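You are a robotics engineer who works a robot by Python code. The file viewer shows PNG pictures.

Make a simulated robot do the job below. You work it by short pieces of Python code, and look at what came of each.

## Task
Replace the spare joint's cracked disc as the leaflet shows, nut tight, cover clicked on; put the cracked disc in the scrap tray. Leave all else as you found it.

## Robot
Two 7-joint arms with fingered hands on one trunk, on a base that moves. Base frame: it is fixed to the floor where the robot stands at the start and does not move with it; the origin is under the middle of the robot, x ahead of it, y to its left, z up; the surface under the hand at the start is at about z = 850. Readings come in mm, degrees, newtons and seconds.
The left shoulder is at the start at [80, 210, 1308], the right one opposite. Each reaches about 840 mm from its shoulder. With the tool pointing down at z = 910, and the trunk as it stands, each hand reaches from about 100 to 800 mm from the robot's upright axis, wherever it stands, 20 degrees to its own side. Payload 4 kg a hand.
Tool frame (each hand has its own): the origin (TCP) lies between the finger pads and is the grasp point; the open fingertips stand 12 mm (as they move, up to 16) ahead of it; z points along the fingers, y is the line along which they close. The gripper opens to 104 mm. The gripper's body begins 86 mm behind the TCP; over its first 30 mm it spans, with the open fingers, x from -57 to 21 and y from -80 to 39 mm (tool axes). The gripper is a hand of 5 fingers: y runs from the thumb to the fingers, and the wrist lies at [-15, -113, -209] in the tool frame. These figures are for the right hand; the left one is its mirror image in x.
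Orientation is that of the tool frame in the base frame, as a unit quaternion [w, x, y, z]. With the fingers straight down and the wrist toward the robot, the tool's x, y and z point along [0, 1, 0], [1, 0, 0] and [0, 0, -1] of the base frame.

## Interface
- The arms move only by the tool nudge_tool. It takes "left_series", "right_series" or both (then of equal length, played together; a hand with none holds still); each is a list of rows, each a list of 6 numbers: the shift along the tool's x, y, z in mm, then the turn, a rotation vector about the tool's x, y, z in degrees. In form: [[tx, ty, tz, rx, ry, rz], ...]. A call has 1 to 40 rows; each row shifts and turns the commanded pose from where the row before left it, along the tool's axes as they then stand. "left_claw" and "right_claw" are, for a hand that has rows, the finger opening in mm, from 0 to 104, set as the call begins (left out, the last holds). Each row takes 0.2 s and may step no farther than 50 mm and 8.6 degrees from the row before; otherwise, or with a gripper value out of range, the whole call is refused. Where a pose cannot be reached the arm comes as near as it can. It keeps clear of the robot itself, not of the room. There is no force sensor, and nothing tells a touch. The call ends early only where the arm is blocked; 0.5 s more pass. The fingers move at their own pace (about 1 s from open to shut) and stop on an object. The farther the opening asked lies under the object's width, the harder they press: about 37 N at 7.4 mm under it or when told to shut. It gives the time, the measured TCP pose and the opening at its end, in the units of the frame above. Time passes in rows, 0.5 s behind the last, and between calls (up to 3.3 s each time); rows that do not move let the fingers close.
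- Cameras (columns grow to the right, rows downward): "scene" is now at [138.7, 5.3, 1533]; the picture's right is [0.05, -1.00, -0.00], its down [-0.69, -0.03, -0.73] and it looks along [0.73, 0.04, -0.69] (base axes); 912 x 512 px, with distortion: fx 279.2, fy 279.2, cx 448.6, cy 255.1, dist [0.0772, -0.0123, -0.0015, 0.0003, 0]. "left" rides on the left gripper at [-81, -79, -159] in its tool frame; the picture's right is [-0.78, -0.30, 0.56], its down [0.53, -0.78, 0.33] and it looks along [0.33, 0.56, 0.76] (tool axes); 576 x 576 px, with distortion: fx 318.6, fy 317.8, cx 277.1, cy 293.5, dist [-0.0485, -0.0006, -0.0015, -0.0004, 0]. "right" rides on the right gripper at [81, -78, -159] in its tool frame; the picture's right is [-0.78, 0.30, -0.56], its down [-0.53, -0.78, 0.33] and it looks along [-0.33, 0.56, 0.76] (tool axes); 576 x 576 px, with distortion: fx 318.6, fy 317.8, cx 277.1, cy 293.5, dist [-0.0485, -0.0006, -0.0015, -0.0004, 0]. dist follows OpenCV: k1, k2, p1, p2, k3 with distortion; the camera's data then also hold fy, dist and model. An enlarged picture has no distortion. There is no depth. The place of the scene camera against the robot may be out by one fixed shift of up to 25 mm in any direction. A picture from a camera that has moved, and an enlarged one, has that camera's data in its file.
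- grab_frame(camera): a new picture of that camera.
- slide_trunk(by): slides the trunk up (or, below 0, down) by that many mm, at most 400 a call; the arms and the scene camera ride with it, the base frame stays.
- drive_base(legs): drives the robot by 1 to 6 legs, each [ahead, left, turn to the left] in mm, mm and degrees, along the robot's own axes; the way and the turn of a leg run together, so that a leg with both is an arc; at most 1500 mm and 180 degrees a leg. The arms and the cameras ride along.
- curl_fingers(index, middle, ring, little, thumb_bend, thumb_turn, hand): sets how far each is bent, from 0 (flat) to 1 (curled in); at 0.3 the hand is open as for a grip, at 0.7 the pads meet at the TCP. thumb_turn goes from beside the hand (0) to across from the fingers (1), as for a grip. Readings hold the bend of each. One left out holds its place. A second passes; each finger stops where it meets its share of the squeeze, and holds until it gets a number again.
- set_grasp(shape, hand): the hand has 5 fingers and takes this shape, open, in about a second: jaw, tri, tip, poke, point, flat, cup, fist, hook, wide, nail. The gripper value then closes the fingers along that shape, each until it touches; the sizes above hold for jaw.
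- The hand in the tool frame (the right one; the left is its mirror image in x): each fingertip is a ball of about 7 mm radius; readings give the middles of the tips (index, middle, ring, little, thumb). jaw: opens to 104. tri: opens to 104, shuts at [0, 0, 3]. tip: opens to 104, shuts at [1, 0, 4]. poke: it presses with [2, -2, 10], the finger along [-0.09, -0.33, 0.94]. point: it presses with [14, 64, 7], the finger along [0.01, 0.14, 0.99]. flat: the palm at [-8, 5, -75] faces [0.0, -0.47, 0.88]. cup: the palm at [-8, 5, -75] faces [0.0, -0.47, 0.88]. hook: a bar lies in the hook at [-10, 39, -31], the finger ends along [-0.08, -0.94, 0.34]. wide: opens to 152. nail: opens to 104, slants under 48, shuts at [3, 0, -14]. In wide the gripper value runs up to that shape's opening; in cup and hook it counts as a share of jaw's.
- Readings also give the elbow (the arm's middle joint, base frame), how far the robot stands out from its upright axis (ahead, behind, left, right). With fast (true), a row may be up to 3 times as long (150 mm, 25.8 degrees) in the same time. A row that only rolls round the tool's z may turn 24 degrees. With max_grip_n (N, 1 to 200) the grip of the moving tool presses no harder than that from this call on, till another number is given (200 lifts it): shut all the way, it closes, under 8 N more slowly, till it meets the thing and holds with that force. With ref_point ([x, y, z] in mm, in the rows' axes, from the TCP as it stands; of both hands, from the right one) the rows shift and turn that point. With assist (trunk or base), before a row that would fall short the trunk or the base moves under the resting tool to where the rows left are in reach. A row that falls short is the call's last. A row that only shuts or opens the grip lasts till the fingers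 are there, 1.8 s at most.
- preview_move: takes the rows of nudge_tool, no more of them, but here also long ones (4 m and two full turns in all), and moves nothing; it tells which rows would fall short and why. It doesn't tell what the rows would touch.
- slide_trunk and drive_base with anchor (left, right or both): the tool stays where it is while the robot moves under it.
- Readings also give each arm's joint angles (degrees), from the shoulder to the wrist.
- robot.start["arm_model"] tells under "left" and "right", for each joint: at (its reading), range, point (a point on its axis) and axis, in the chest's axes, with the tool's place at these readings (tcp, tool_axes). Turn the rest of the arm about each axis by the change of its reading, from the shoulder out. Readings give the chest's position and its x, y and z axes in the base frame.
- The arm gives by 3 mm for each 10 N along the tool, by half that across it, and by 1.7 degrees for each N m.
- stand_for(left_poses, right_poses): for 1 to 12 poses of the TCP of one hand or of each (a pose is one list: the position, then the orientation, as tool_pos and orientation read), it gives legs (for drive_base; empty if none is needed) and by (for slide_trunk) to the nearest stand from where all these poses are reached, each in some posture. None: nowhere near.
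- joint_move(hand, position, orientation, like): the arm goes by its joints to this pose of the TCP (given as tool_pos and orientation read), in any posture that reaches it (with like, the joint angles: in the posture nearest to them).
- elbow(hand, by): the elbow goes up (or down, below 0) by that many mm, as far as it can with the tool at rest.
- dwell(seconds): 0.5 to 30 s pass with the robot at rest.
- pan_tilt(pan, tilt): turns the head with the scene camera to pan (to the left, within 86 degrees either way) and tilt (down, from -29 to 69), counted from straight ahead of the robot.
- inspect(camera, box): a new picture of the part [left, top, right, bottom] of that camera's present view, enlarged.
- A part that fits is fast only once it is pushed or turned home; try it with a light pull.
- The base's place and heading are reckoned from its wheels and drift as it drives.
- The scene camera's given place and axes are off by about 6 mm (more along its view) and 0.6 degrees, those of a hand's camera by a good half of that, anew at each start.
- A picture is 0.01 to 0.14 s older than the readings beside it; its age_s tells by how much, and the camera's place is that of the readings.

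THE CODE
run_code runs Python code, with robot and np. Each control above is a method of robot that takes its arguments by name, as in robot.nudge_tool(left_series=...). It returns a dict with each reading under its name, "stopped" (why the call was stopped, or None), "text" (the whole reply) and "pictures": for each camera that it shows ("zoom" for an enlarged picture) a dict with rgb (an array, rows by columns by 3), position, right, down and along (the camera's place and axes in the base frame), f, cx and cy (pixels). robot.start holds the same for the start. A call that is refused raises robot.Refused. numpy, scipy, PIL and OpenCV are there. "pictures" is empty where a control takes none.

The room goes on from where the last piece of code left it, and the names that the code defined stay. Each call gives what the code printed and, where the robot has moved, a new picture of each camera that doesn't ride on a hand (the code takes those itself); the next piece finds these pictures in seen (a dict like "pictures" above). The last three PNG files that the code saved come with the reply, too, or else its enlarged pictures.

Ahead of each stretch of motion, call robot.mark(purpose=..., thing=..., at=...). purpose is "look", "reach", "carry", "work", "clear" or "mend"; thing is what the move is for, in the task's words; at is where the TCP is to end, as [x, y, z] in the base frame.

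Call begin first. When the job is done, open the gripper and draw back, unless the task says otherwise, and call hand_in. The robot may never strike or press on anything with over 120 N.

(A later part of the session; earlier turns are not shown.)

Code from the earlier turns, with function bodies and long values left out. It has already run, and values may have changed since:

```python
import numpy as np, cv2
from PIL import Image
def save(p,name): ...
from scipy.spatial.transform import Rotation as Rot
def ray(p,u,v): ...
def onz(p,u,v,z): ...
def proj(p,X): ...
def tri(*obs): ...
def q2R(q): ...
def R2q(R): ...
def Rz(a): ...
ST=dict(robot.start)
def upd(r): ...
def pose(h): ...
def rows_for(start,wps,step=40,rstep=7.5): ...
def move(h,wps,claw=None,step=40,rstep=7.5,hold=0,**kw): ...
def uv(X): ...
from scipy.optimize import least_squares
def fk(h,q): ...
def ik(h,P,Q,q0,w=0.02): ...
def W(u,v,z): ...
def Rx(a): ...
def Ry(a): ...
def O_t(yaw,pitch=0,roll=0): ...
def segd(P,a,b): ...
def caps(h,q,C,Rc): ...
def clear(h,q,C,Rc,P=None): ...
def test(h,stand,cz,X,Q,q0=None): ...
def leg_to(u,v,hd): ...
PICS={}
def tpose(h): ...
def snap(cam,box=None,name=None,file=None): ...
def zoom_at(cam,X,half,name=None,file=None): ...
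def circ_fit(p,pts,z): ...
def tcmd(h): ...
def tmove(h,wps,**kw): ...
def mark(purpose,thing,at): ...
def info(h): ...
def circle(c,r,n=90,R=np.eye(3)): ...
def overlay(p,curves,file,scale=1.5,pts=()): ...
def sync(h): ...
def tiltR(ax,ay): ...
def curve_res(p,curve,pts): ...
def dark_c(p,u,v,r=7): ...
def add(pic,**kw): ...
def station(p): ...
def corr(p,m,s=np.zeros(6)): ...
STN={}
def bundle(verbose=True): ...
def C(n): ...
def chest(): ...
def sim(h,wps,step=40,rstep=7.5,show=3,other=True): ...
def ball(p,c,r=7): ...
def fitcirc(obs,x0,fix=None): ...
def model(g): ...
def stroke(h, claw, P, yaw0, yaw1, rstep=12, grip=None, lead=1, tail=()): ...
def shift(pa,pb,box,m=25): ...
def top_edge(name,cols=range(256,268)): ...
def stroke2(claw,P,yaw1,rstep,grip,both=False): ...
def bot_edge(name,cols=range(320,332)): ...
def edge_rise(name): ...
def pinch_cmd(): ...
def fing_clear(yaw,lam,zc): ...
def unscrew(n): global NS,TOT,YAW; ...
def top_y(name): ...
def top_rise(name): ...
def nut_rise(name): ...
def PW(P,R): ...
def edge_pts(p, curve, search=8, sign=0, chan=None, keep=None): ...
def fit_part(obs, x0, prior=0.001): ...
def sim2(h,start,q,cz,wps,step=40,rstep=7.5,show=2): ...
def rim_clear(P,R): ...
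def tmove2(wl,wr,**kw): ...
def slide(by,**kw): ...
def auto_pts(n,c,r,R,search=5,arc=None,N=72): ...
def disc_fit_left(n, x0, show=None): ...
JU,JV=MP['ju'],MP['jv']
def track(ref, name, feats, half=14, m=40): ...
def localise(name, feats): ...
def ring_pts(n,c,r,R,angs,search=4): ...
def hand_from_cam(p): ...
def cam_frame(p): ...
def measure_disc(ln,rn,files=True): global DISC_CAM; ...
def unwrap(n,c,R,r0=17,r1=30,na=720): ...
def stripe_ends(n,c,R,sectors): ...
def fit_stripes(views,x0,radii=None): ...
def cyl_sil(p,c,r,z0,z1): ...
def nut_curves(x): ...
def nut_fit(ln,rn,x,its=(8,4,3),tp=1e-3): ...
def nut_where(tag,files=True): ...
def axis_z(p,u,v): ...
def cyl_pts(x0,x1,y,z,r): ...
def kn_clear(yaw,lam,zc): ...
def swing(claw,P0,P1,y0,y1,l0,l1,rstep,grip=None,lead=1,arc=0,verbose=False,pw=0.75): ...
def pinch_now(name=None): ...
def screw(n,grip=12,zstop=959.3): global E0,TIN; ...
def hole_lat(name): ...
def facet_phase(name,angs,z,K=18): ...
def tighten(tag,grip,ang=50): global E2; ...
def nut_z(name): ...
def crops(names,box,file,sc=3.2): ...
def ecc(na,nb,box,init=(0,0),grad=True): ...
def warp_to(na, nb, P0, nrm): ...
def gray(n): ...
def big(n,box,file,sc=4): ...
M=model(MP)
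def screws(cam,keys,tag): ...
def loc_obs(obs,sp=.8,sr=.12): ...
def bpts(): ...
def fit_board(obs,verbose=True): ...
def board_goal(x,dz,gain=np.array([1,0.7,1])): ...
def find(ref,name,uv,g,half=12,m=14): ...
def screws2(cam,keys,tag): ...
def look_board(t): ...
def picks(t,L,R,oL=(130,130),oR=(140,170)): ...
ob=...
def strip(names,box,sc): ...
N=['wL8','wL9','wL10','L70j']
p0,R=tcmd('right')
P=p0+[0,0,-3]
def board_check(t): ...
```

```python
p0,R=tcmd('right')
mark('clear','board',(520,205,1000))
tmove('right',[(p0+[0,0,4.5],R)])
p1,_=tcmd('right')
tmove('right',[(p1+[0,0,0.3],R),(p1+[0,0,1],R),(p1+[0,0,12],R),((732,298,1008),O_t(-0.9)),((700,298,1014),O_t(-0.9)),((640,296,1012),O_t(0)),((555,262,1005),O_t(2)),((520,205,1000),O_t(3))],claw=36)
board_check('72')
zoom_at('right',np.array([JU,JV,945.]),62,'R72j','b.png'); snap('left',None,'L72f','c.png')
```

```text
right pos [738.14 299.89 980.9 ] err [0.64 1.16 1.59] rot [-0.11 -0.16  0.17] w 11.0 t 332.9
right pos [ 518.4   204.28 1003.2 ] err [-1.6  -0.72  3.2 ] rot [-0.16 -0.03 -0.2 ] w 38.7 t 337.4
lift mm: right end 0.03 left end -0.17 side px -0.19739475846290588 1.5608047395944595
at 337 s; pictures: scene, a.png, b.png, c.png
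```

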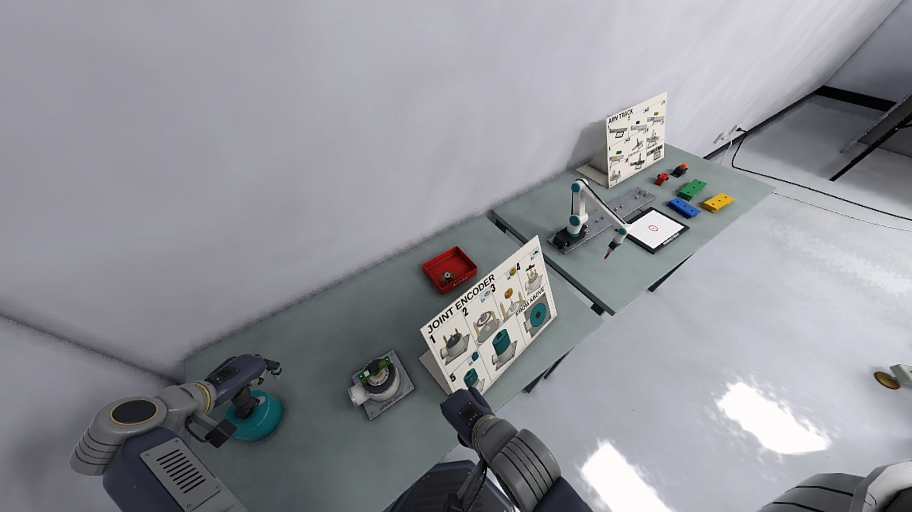

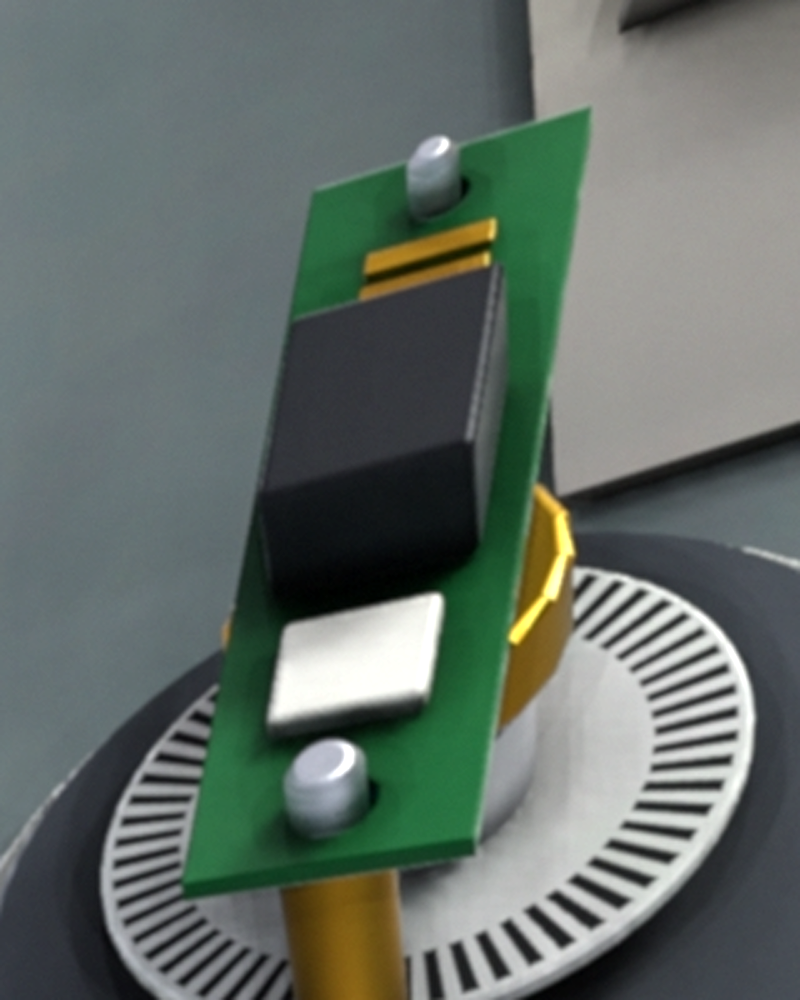

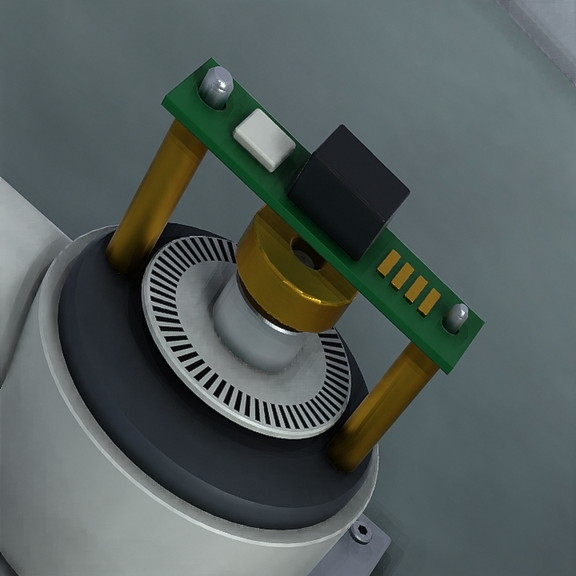

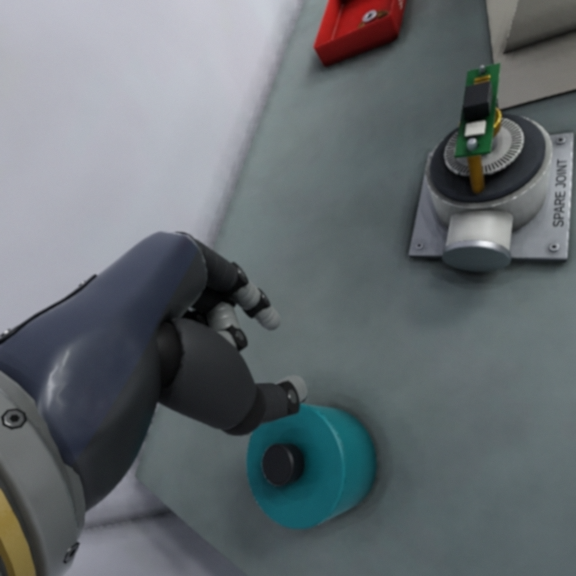

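```python
loc_obs(screws2('left',['sFR','sFL','sBL'],'L72'))
zoom_at('left',np.array([845,585,915.]),80,'L72c','b.png')
names=['L2j','L3j','L4j','L5j','L6c','L7c']
ims=[np.asarray(PICS[n]['rgb']).astype(np.uint8) for n in names]
Image.fromarray(np.vstack([np.hstack(ims[:3]),np.hstack(ims[3:])])).save('a.png')
for n in names: print(n,PICS[n]['f'],PICS[n]['cx'],PICS[n]['cy'],PICS[n]['hand']['left'][0],PICS[n]['position'])
```

```text
left loc [-0.53 -0.23  0.24 -0.04  0.05 -0.12] [ 0.4  0.1 -0.1  0.  -0.1 -0.2]
L2j 891.9 163.3 80.4 [ 743.83  298.27 1041.3 ] [ 635.98  266.97 1199.6 ]
L3j 812.9 245.6 114.5 [ 742.36  296.29 1001.8 ] [ 634.2   265.51 1162.1 ]
L4j 574.0 145.1 98.8 [ 740.25  298.89 1027.8 ] [ 633.65  267.98 1185.4 ]
L5j 574.0 145.1 98.8 [ 738.61  295.45 1104.8 ] [ 631.64  262.99 1265.4 ]
L6c 574.0 145.1 98.8 [845.1  585.52 946.5 ] [ 769.31  503.13 1105.  ]
L7c 1141.7 164.0 -348.9 [ 821.26  500.15 1010.5 ] [ 708.01  509.09 1169.8 ]
at 337 s; pictures: b.png, a.png
```

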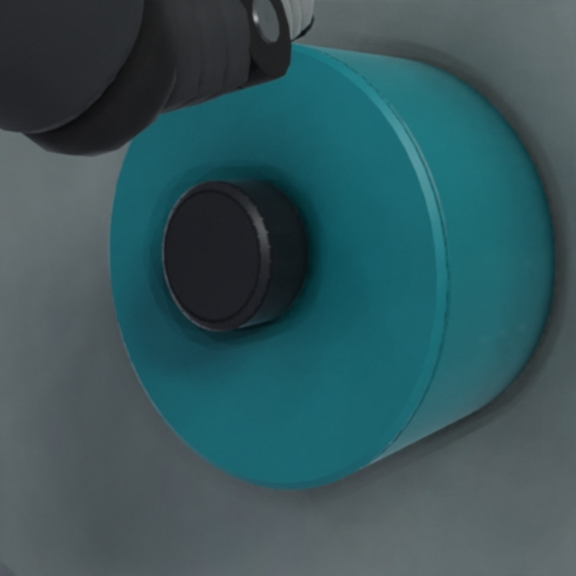

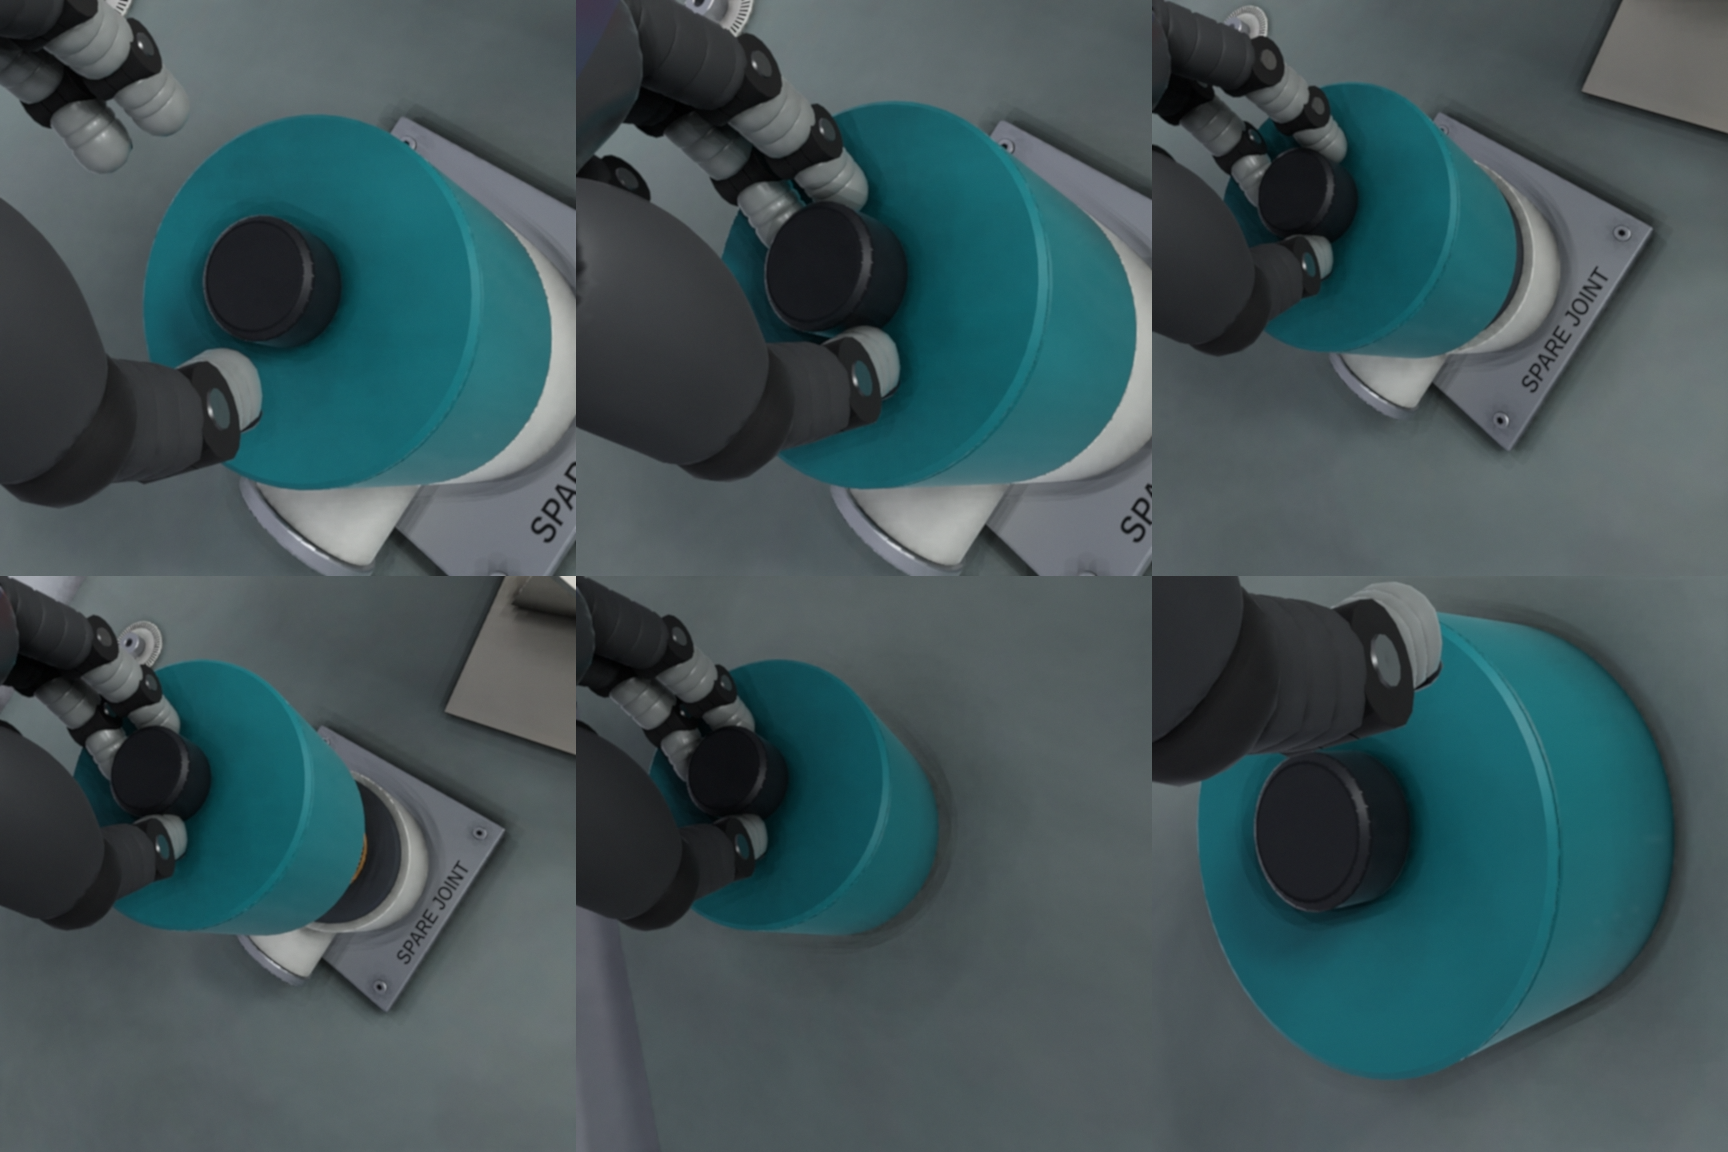

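```python
print([n for n in ['L1j','L2j','L3j','L4j','L5j'] if station(PICS[n]) in STN])
I3=np.eye(3)
big('L2j',(130,100,576,500),'a.png',3)
overlay(C('L2j'),[circle([JU,JV,987],47.5),circle([JU,JV,911],47.5),circle([JU,JV,1007.4],13)],'b.png',2)
overlay(C('R12p'),[circle([JU,JV,911],47.5),circle([JU,JV,911],44),circle([JU,JV,917],44)],'c.png',2)
```

```text
['L1j', 'L2j', 'L3j', 'L4j', 'L5j']
at 337 s; pictures: a.png, b.png, c.png
```

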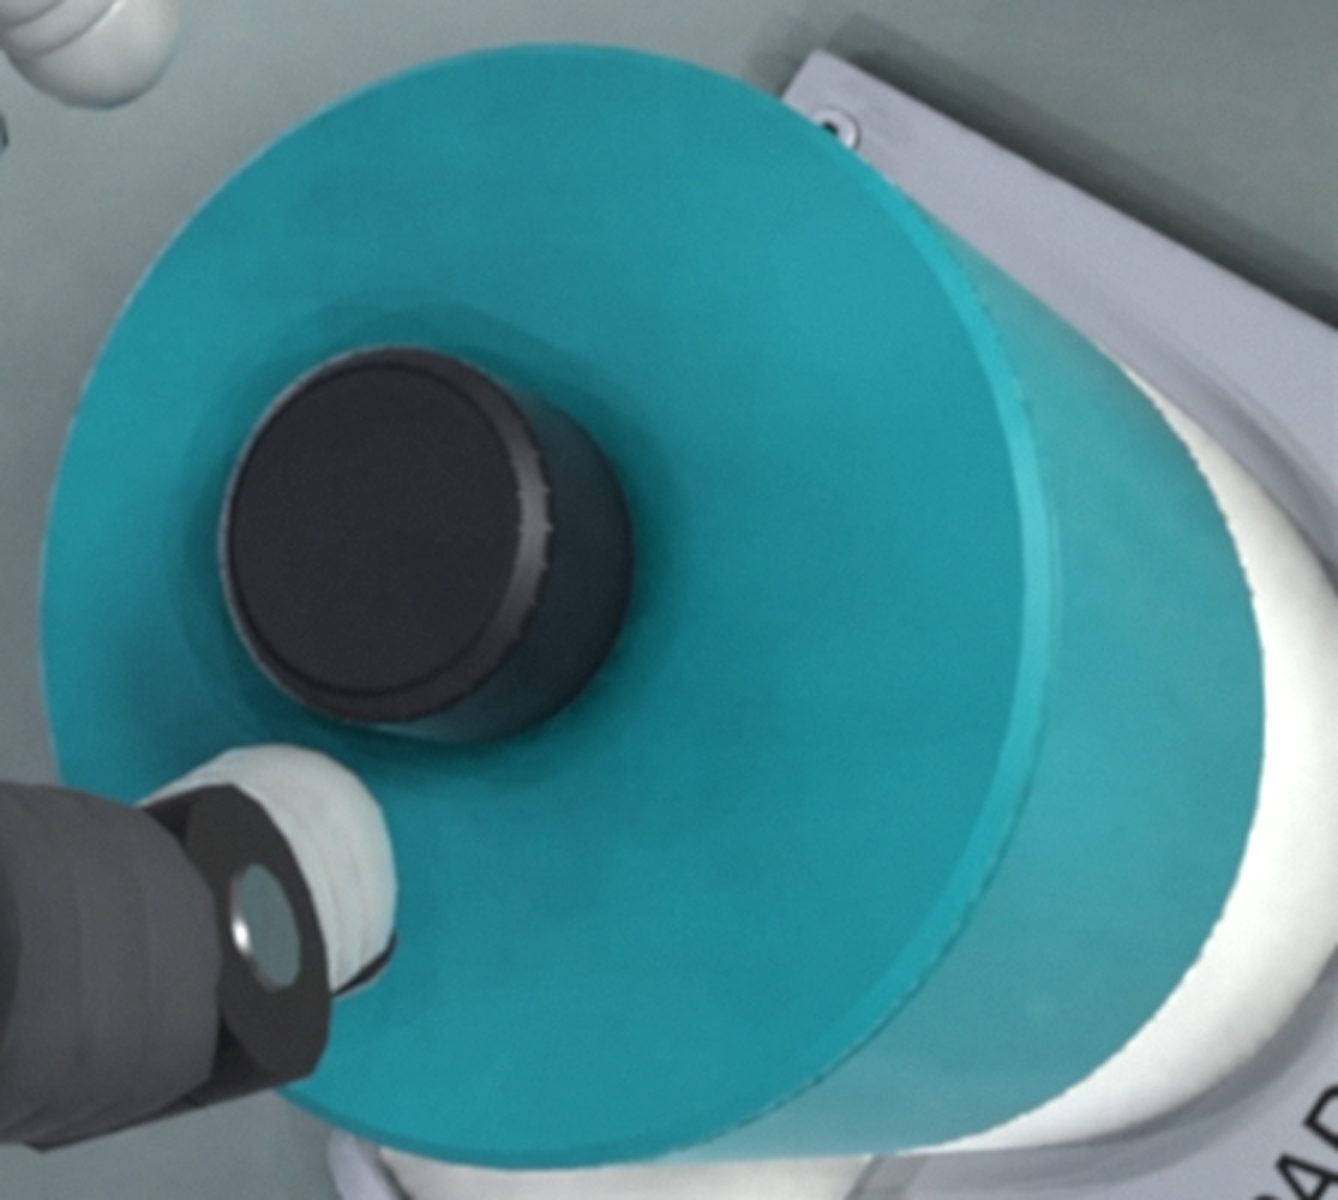

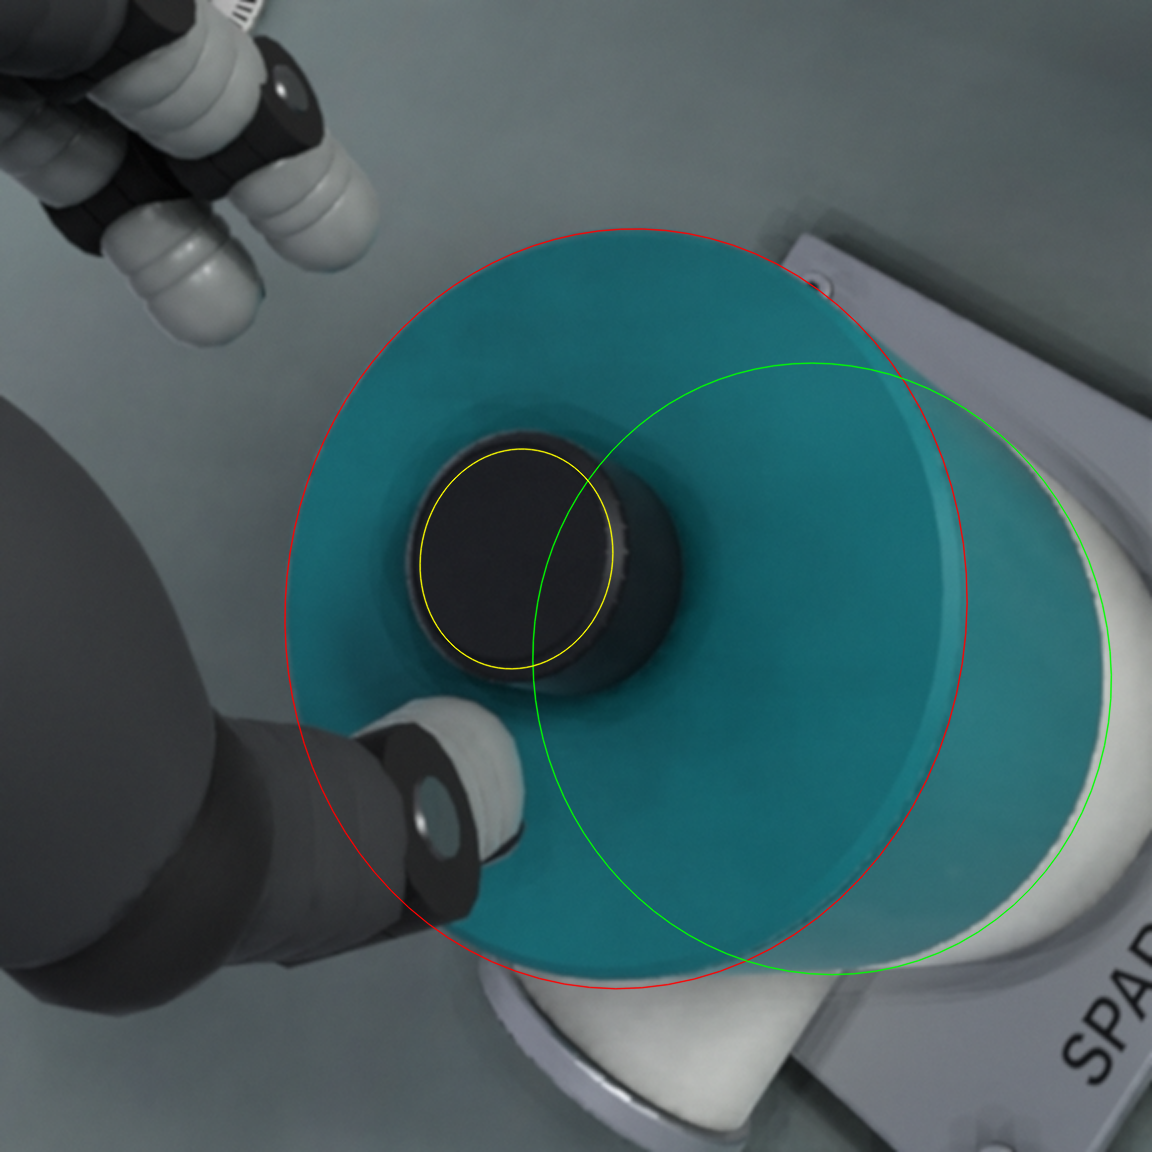

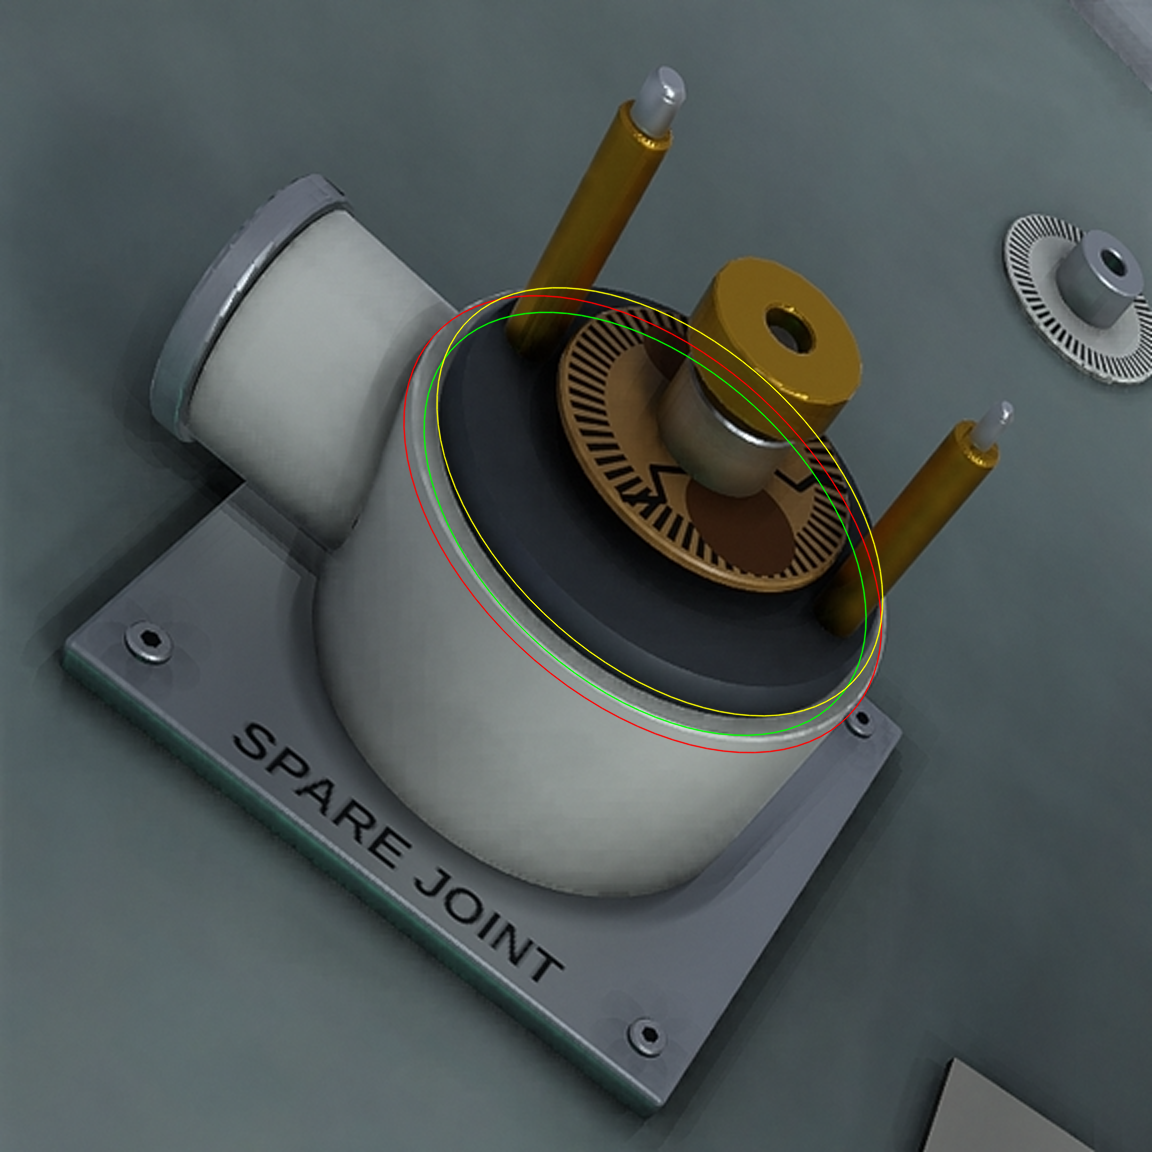

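```python
def fitring(names,c,r,angs,search=5,it=3,fix=(JU,JV),fixr=None):
    x=np.r_[c,r].astype(float)
    for _ in range(it):
        obs=[(n,ring_pts(n,x[:3],x[3],I3,angs[n] if isinstance(angs,dict) else angs,search)) for n in names]; obs=[o for o in obs if len(o[1])]
        def f(y):
            cc=y[:3].copy()
            if fix is not None: cc[:2]=fix
            return np.r_[np.concatenate([curve_res(C(n),circle(cc,fixr or y[3],240),pts) for n,pts in obs]),1e-3*(y-x)]
        s=least_squares(f,x,loss='soft_l1'); x=s.x
        if fix is not None: x[:2]=fix
        if fixr: x[3]=fixr
        search=max(2.5,search*.7)
    print(np.round(x,2),'rms',round(float(np.sqrt(np.mean(s.fun[:-4]**2))),2),len(s.fun)-4); return x
bot=fitring(['L2j','L3j'],[JU,JV,913.5],47,np.arange(135,250,3),6)
topfar=fitring(['L2j'],[JU,JV,985.5],47.3,np.r_[np.arange(-85,40,3),np.arange(95,115,3)],5)
topnear=fitring(['L2j','L3j'],[JU,JV,987],45.3,np.arange(170,255,3),3)
knob=fitring(['L2j'],[JU,JV,1005.6],15,np.arange(-80,100,6),4)
knobb=fitring(['L2j','L3j'],[JU,JV,987],15,np.arange(150,250,6),4)
overlay(C('L2j'),[circle(x[:3],x[3]) for x in (bot,topfar,topnear,knob,knobb)],'b.png',2)
loc_obs(screws2('right',['sFL','sFR'],'R72'))
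zoom_at('right',np.array([JU,JV,918.]),48,'R72s','a.png'); zoom_at('left',np.array([JU,JV,918.]),75,'L72s','c.png')
```

```text
[739.1  297.6  915.44  47.07] rms 0.79 78
[739.1  297.6  986.69  47.4 ] rms 0.69 46
[739.1  297.6  991.26  45.81] rms 0.96 37
[ 739.1   297.6  1005.94   15.28] rms 0.89 28
[739.1  297.6  985.2   13.19] rms 0.92 7
right loc [-0.2  -0.11  0.21  0.05  0.   -0.08] [ 0.2 -0.8 -0.2  1. ]
at 337 s; pictures: b.png, a.png, c.png
```

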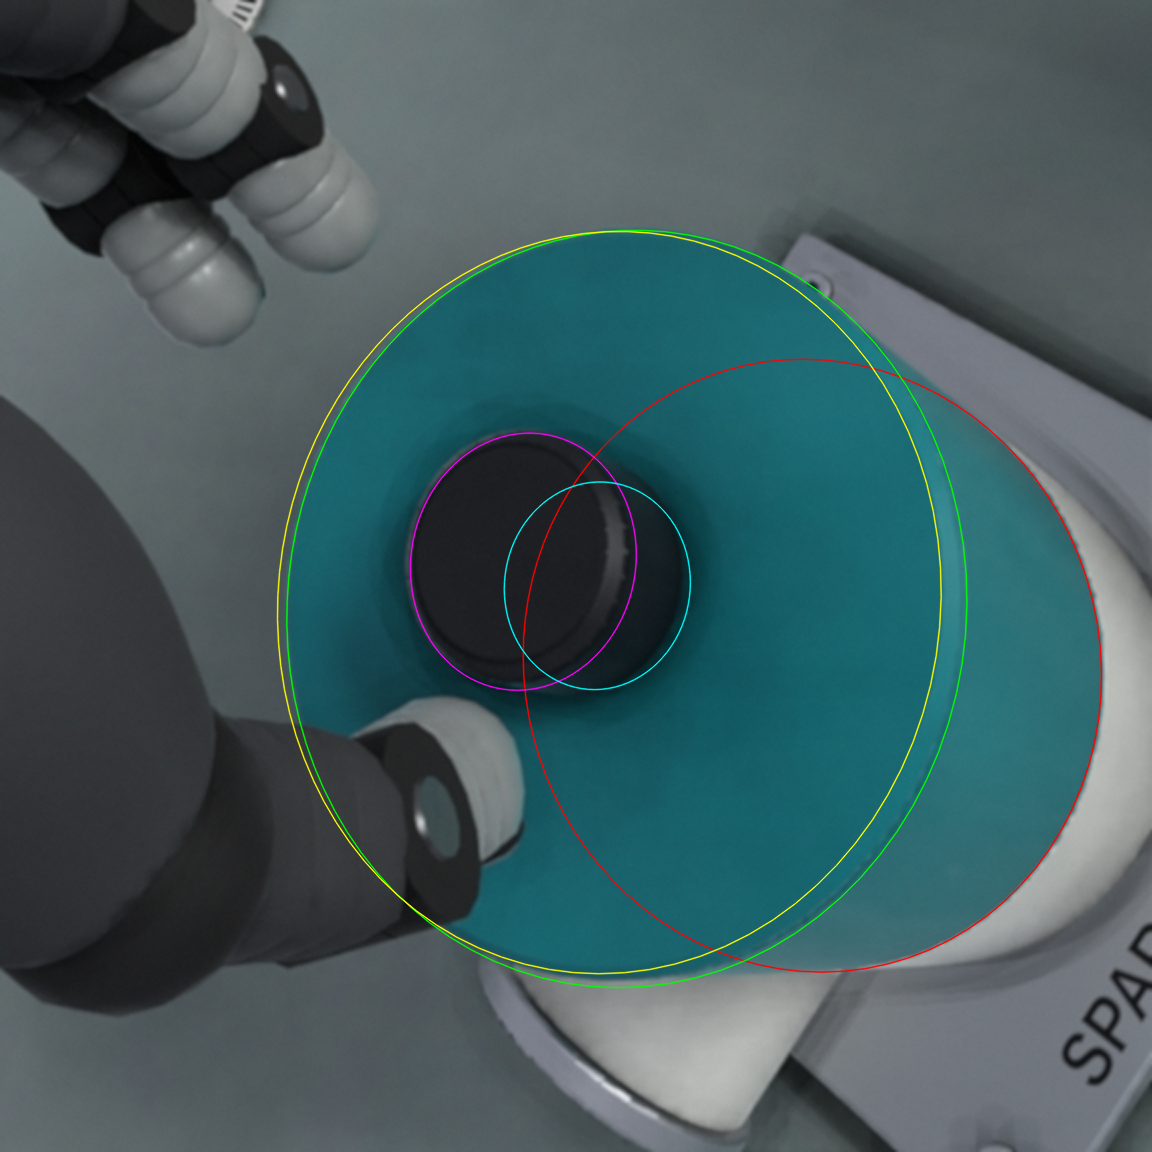

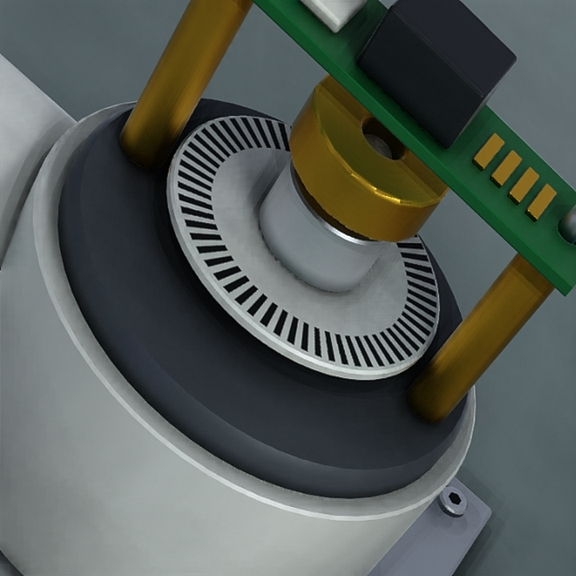

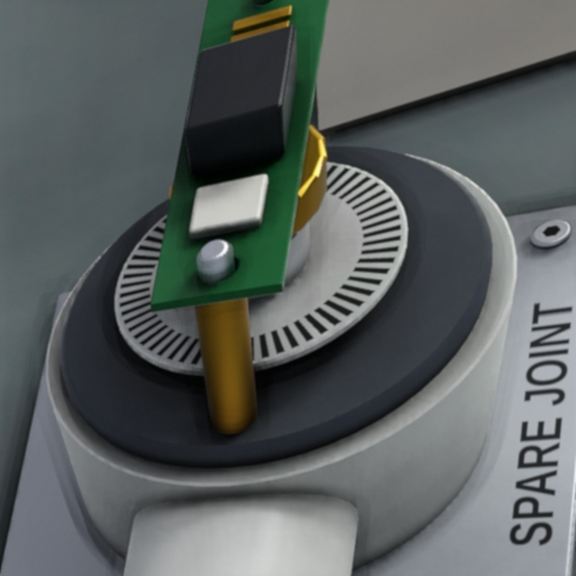

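```python
sp=fitring(['R72s','L72s'],[JU,JV,916],43.6,{'R72s':np.arange(110,260,4),'L72s':np.arange(30,170,4)},5)
def cover_obs(n,x,spec,search=4):
    R=tiltR(x[3],x[4]); return [(n,dz,r,ring_pts(n,x[:3]+R[:,2]*dz,r,R,a,search)) for dz,r,a in spec]
def view_ang(n,x): d=C(n)['position']-x[:3]; return np.degrees(np.arctan2(d[1],d[0]))
# shape from the seated pictures with a free centre
n='L2j'; x=np.array([JU,JV,916,0,0.]); va=view_ang(n,x)
pb=ring_pts(n,x[:3],47,I3,va+np.arange(-60,56,3),5); pf=ring_pts(n,np.array([JU,JV,987.]),47.3,I3,np.r_[np.arange(-80,40,3)],5); pn=ring_pts(n,np.array([JU,JV,991.]),45.8,I3,np.arange(165,255,3),3)
pc=ring_pts(n,np.array([JU,JV,988.5]),47,I3,np.r_[np.arange(100,125,3)],3)
def f(y): return np.r_[curve_res(C(n),circle([y[0],y[1],y[2]],47,200),pb),curve_res(C(n),circle([y[0],y[1],y[3]-y[4]],47,200),pf+pc),curve_res(C(n),circle([y[0],y[1],y[3]],47-y[4],200),pn),(y[4]-1.5)*3]
s=least_squares(f,[JU,JV,916,990,1.5],loss='soft_l1'); print(s.x,np.sqrt(np.mean(s.fun**2)))
H_=s.x[3]-s.x[2]; CH=s.x[4]; print(H_)
n='L72c'; x=np.array([845,585,850.5,0,0.])
for it,se in enumerate([12,8,5,3]):
    va=view_ang(n,x)
    obs=cover_obs(n,x,[(0,47,va+np.arange(-60,61,4)),(H_-CH,47,va+np.r_[np.arange(100,200,4)]),(H_-CH,47,va+np.r_[np.arange(-170,-150,4)])],se); obs=[o for o in obs if len(o[3])]
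    x,e=fit_part(obs,x,np.array([1e-3,1e-3,1,10,10])); print(x,e,[len(o[3]) for o in obs])
XC=x.copy()
def cover_curves(x): 
    R=tiltR(x[3],x[4]); return [circle(x[:3]+R[:,2]*dz,r,120,R) for dz,r in((0,47),(H_-CH,47),(H_,47-CH),(H_+18,13.5))]
overlay(C(n),cover_curves(x),'a.png',2)
```

```text
[739.1  297.6  913.76  42.51] rms 0.61 71
[739.2  297.34 913.68 988.81   1.7 ] 0.37583669770860373
75.126942205977
[845.09 579.6  849.69  -0.01  -0.02] 4.98 [14, 18]
[845.32 578.17 849.96  -0.08  -0.07] 2.24 [31, 20, 5]
[845.31 578.02 850.14  -0.08  -0.09] 1.04 [31, 17, 5]
[845.33 577.97 850.18  -0.07  -0.11] 0.92 [31, 16, 5]
at 337 s; pictures: a.png
```

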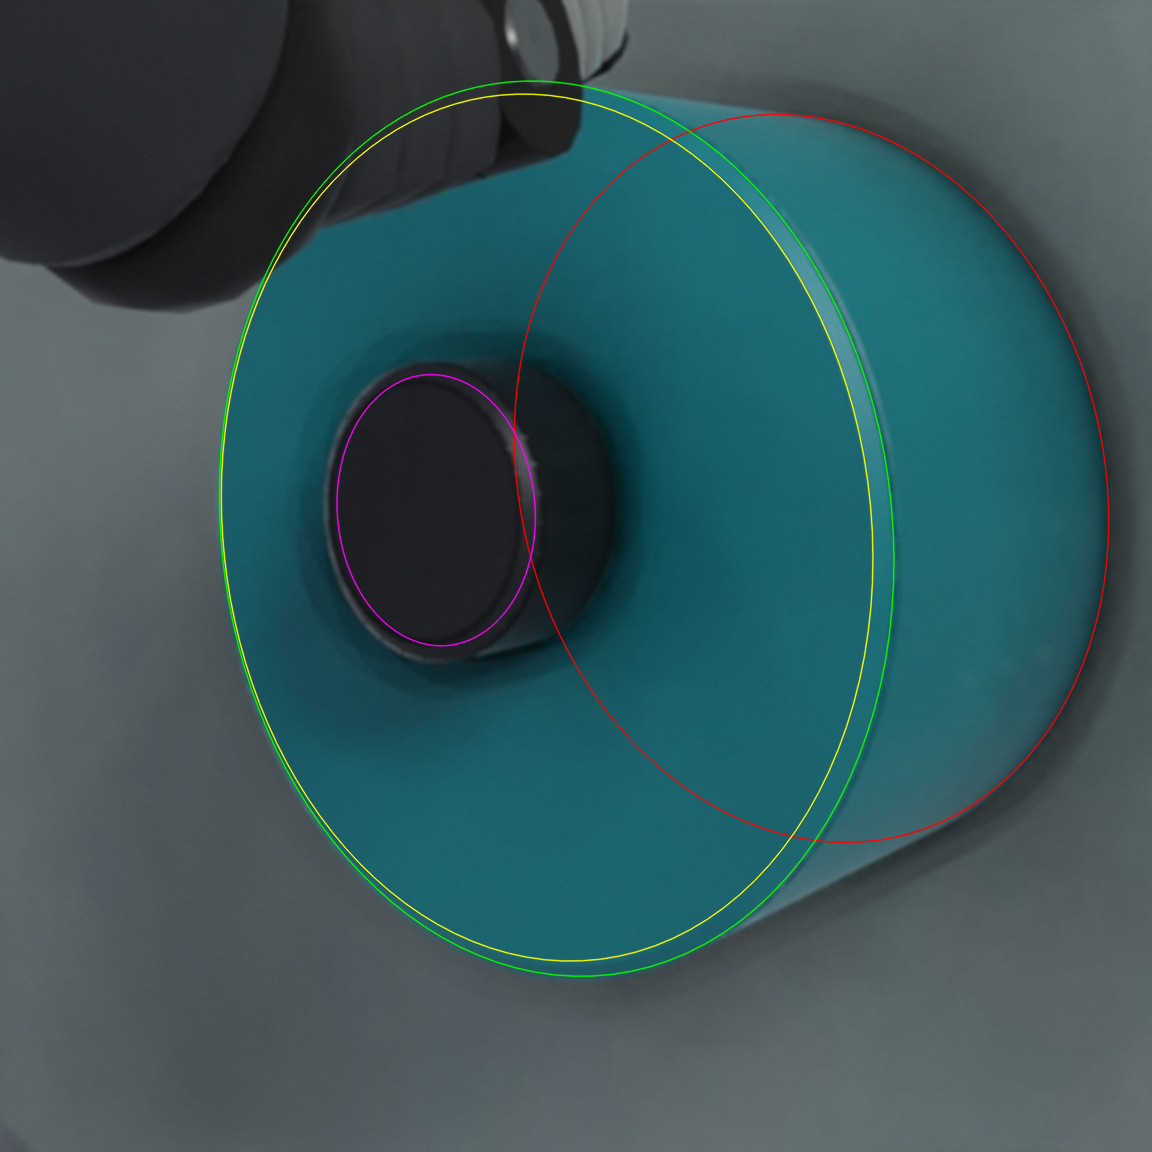

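```python
G=np.array([XC[0]-0.3,XC[1]-1.5,XC[2]+H_+13.5])
mark('reach','cover',G)
upd(robot.set_grasp(shape='tri',hand='left'))
tmove('left',[(G+[-6,-22,48],O_t(-18)),(G+[-1,0,20],O_t(0))],claw=54,rstep=8.4)
snap('left',[180,230,500,550],'L73c')
def fit_cover(names,x,searches=(10,6,4,3),prior=np.array([1e-3,1e-3,1e-3,.05,.05]),specs=None):
    x=np.array(x,float)
    for se in searches:
        obs=[]
        for n in names:
            va=view_ang(n,x); sc=PICS[n]['f']/900
            spec=specs[n] if specs and n in specs else [(0,47,va+np.arange(-56,57,4)),(H_,47-CH,va+np.arange(-30,50,4)),(H_-CH,47,va+np.r_[np.arange(84,124,4),np.arange(-100,-80,4)])]
            obs+=[o for o in cover_obs(n,x,spec,max(2,se*sc)) if len(o[3])]
        x,e=fit_part(obs,x,prior)
    print('cover',x,'rms',e,[len(o[3]) for o in obs]); return x
x=fit_cover(['L73c'],XC,prior=np.array([1e-3,1e-3,1,10,10]))
overlay(C('L73c'),cover_curves(x),'a.png',2); info('left')
p,R=tpose('left'); pc=PICS['L73c']['position']-R@np.array([-81,-78.6,-159.2]); print('tcp',p,'by cam',pc,'knob in tool',R.T@(x[:3]+[0,0,H_]-pc))
```

```text
left pos [846.45 573.15 963.5 ] err [ 2.43 -3.32  4.7 ] rot [-0.07 -0.51 -0.83] w 53.0 t 340.5
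cover [845.61 578.48 850.45   0.19  -0.31] rms 0.61 [29, 20, 13]
q [13.5, -6.9, 32.8, 92.9, 17.0, -51.5, -21.8] elbow [ 442.38  506.84 1167.1 ] chest [430.9, 217.8, 1463.2] 
 tips [[-8.8, 33.7, 3.6], [8.6, 33.9, 3.7], [25.4, -6.8, -54.8], [37.3, -8.1, -62.2], [-0.3, -34.3, 3.1]] bend [0.49, 0.49, 0.95, 0.96, 0.51, 1.0]
tcp [846.45 573.15 963.5 ] by cam [847.73 572.34 963.71] knob in tool [ 6.15 -2.55 38.11]
at 340 s; pictures: scene, a.png
```

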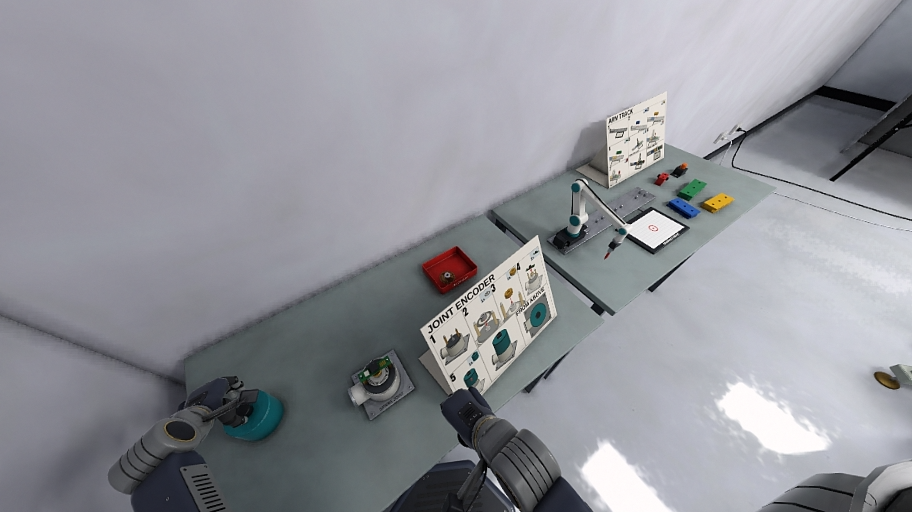

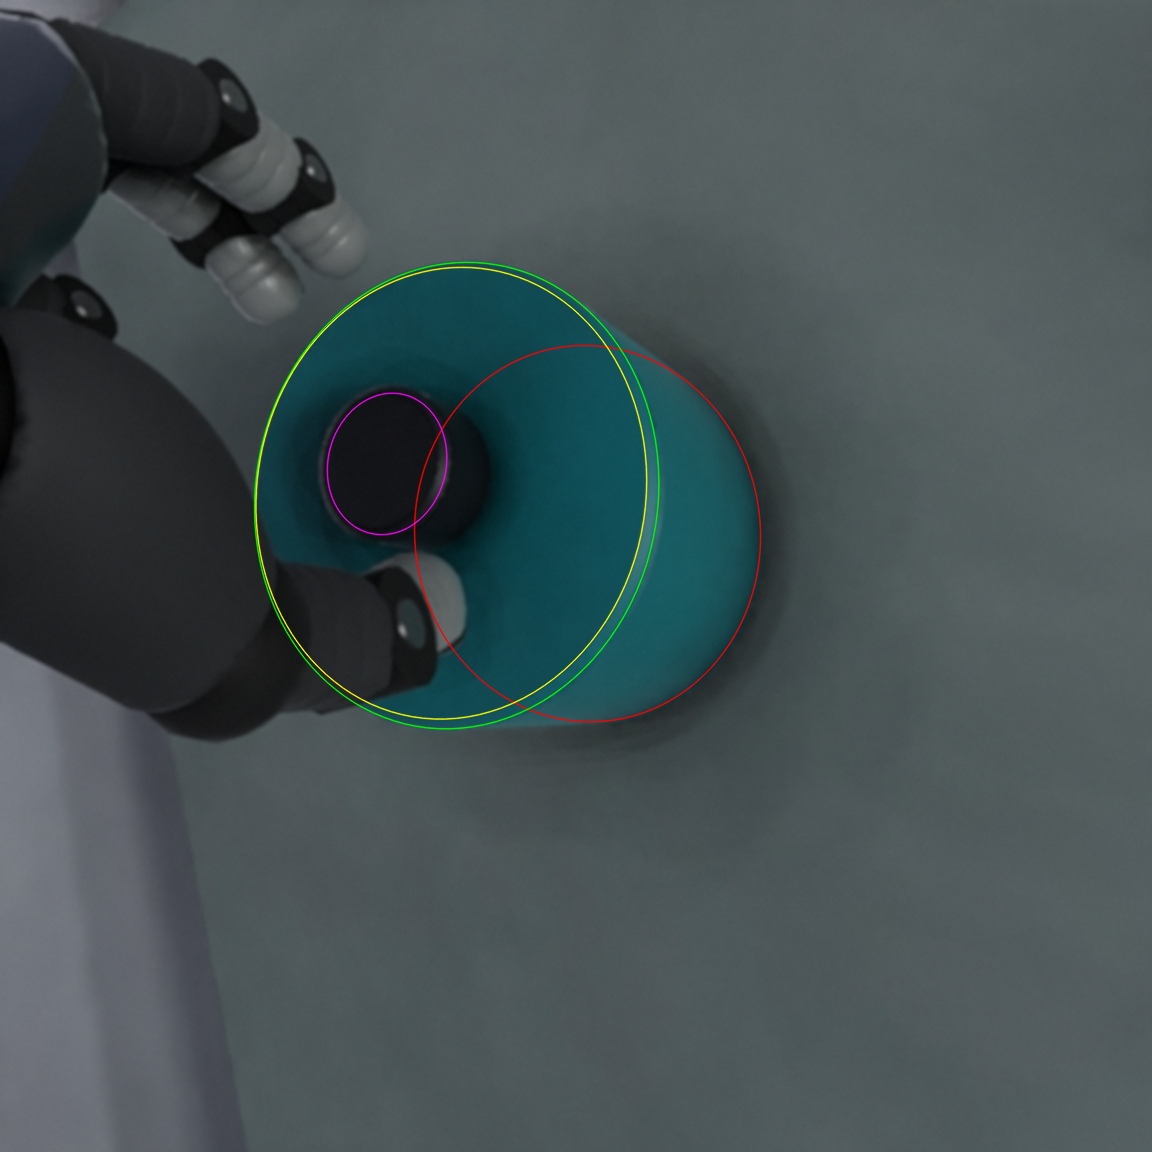

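```python
p0,R0=tcmd('left'); P=p0+[-2.4,5.4,-24.4]
R=Rot.from_rotvec(np.radians([0,0.3,0.5])).as_matrix()@R0
tmove('left',[(P+[0,0,10],R),(P,R)])
snap('left',[180,230,500,550],'L74c')
x=fit_cover(['L74c'],x,prior=np.array([1e-3,1e-3,1,10,10]))
overlay(C('L74c'),cover_curves(x),'a.png',2)
def tcp_cam(n): p,R=PICS[n]['hand']['left']; return PICS[n]['position']-R@np.array([-81,-78.6,-159.2]),R
pc,R=tcp_cam('L74c'); print('by cam',pc,'knob in tool',R.T@(x[:3]+[0,0,H_]-pc))
```

```text
left pos [841.63 581.24 938.8 ] err [ 0.01 -0.62  4.4 ] rot [-0.07 -0.81 -0.92] w 53.0 t 341.5
cover [845.84 578.45 850.42   0.1   -0.14] rms 0.66 [27, 20, 10]
by cam [844.39 579.89 939.01] knob in tool [-1.42  1.34 13.47]
at 341 s; pictures: scene, a.png
```

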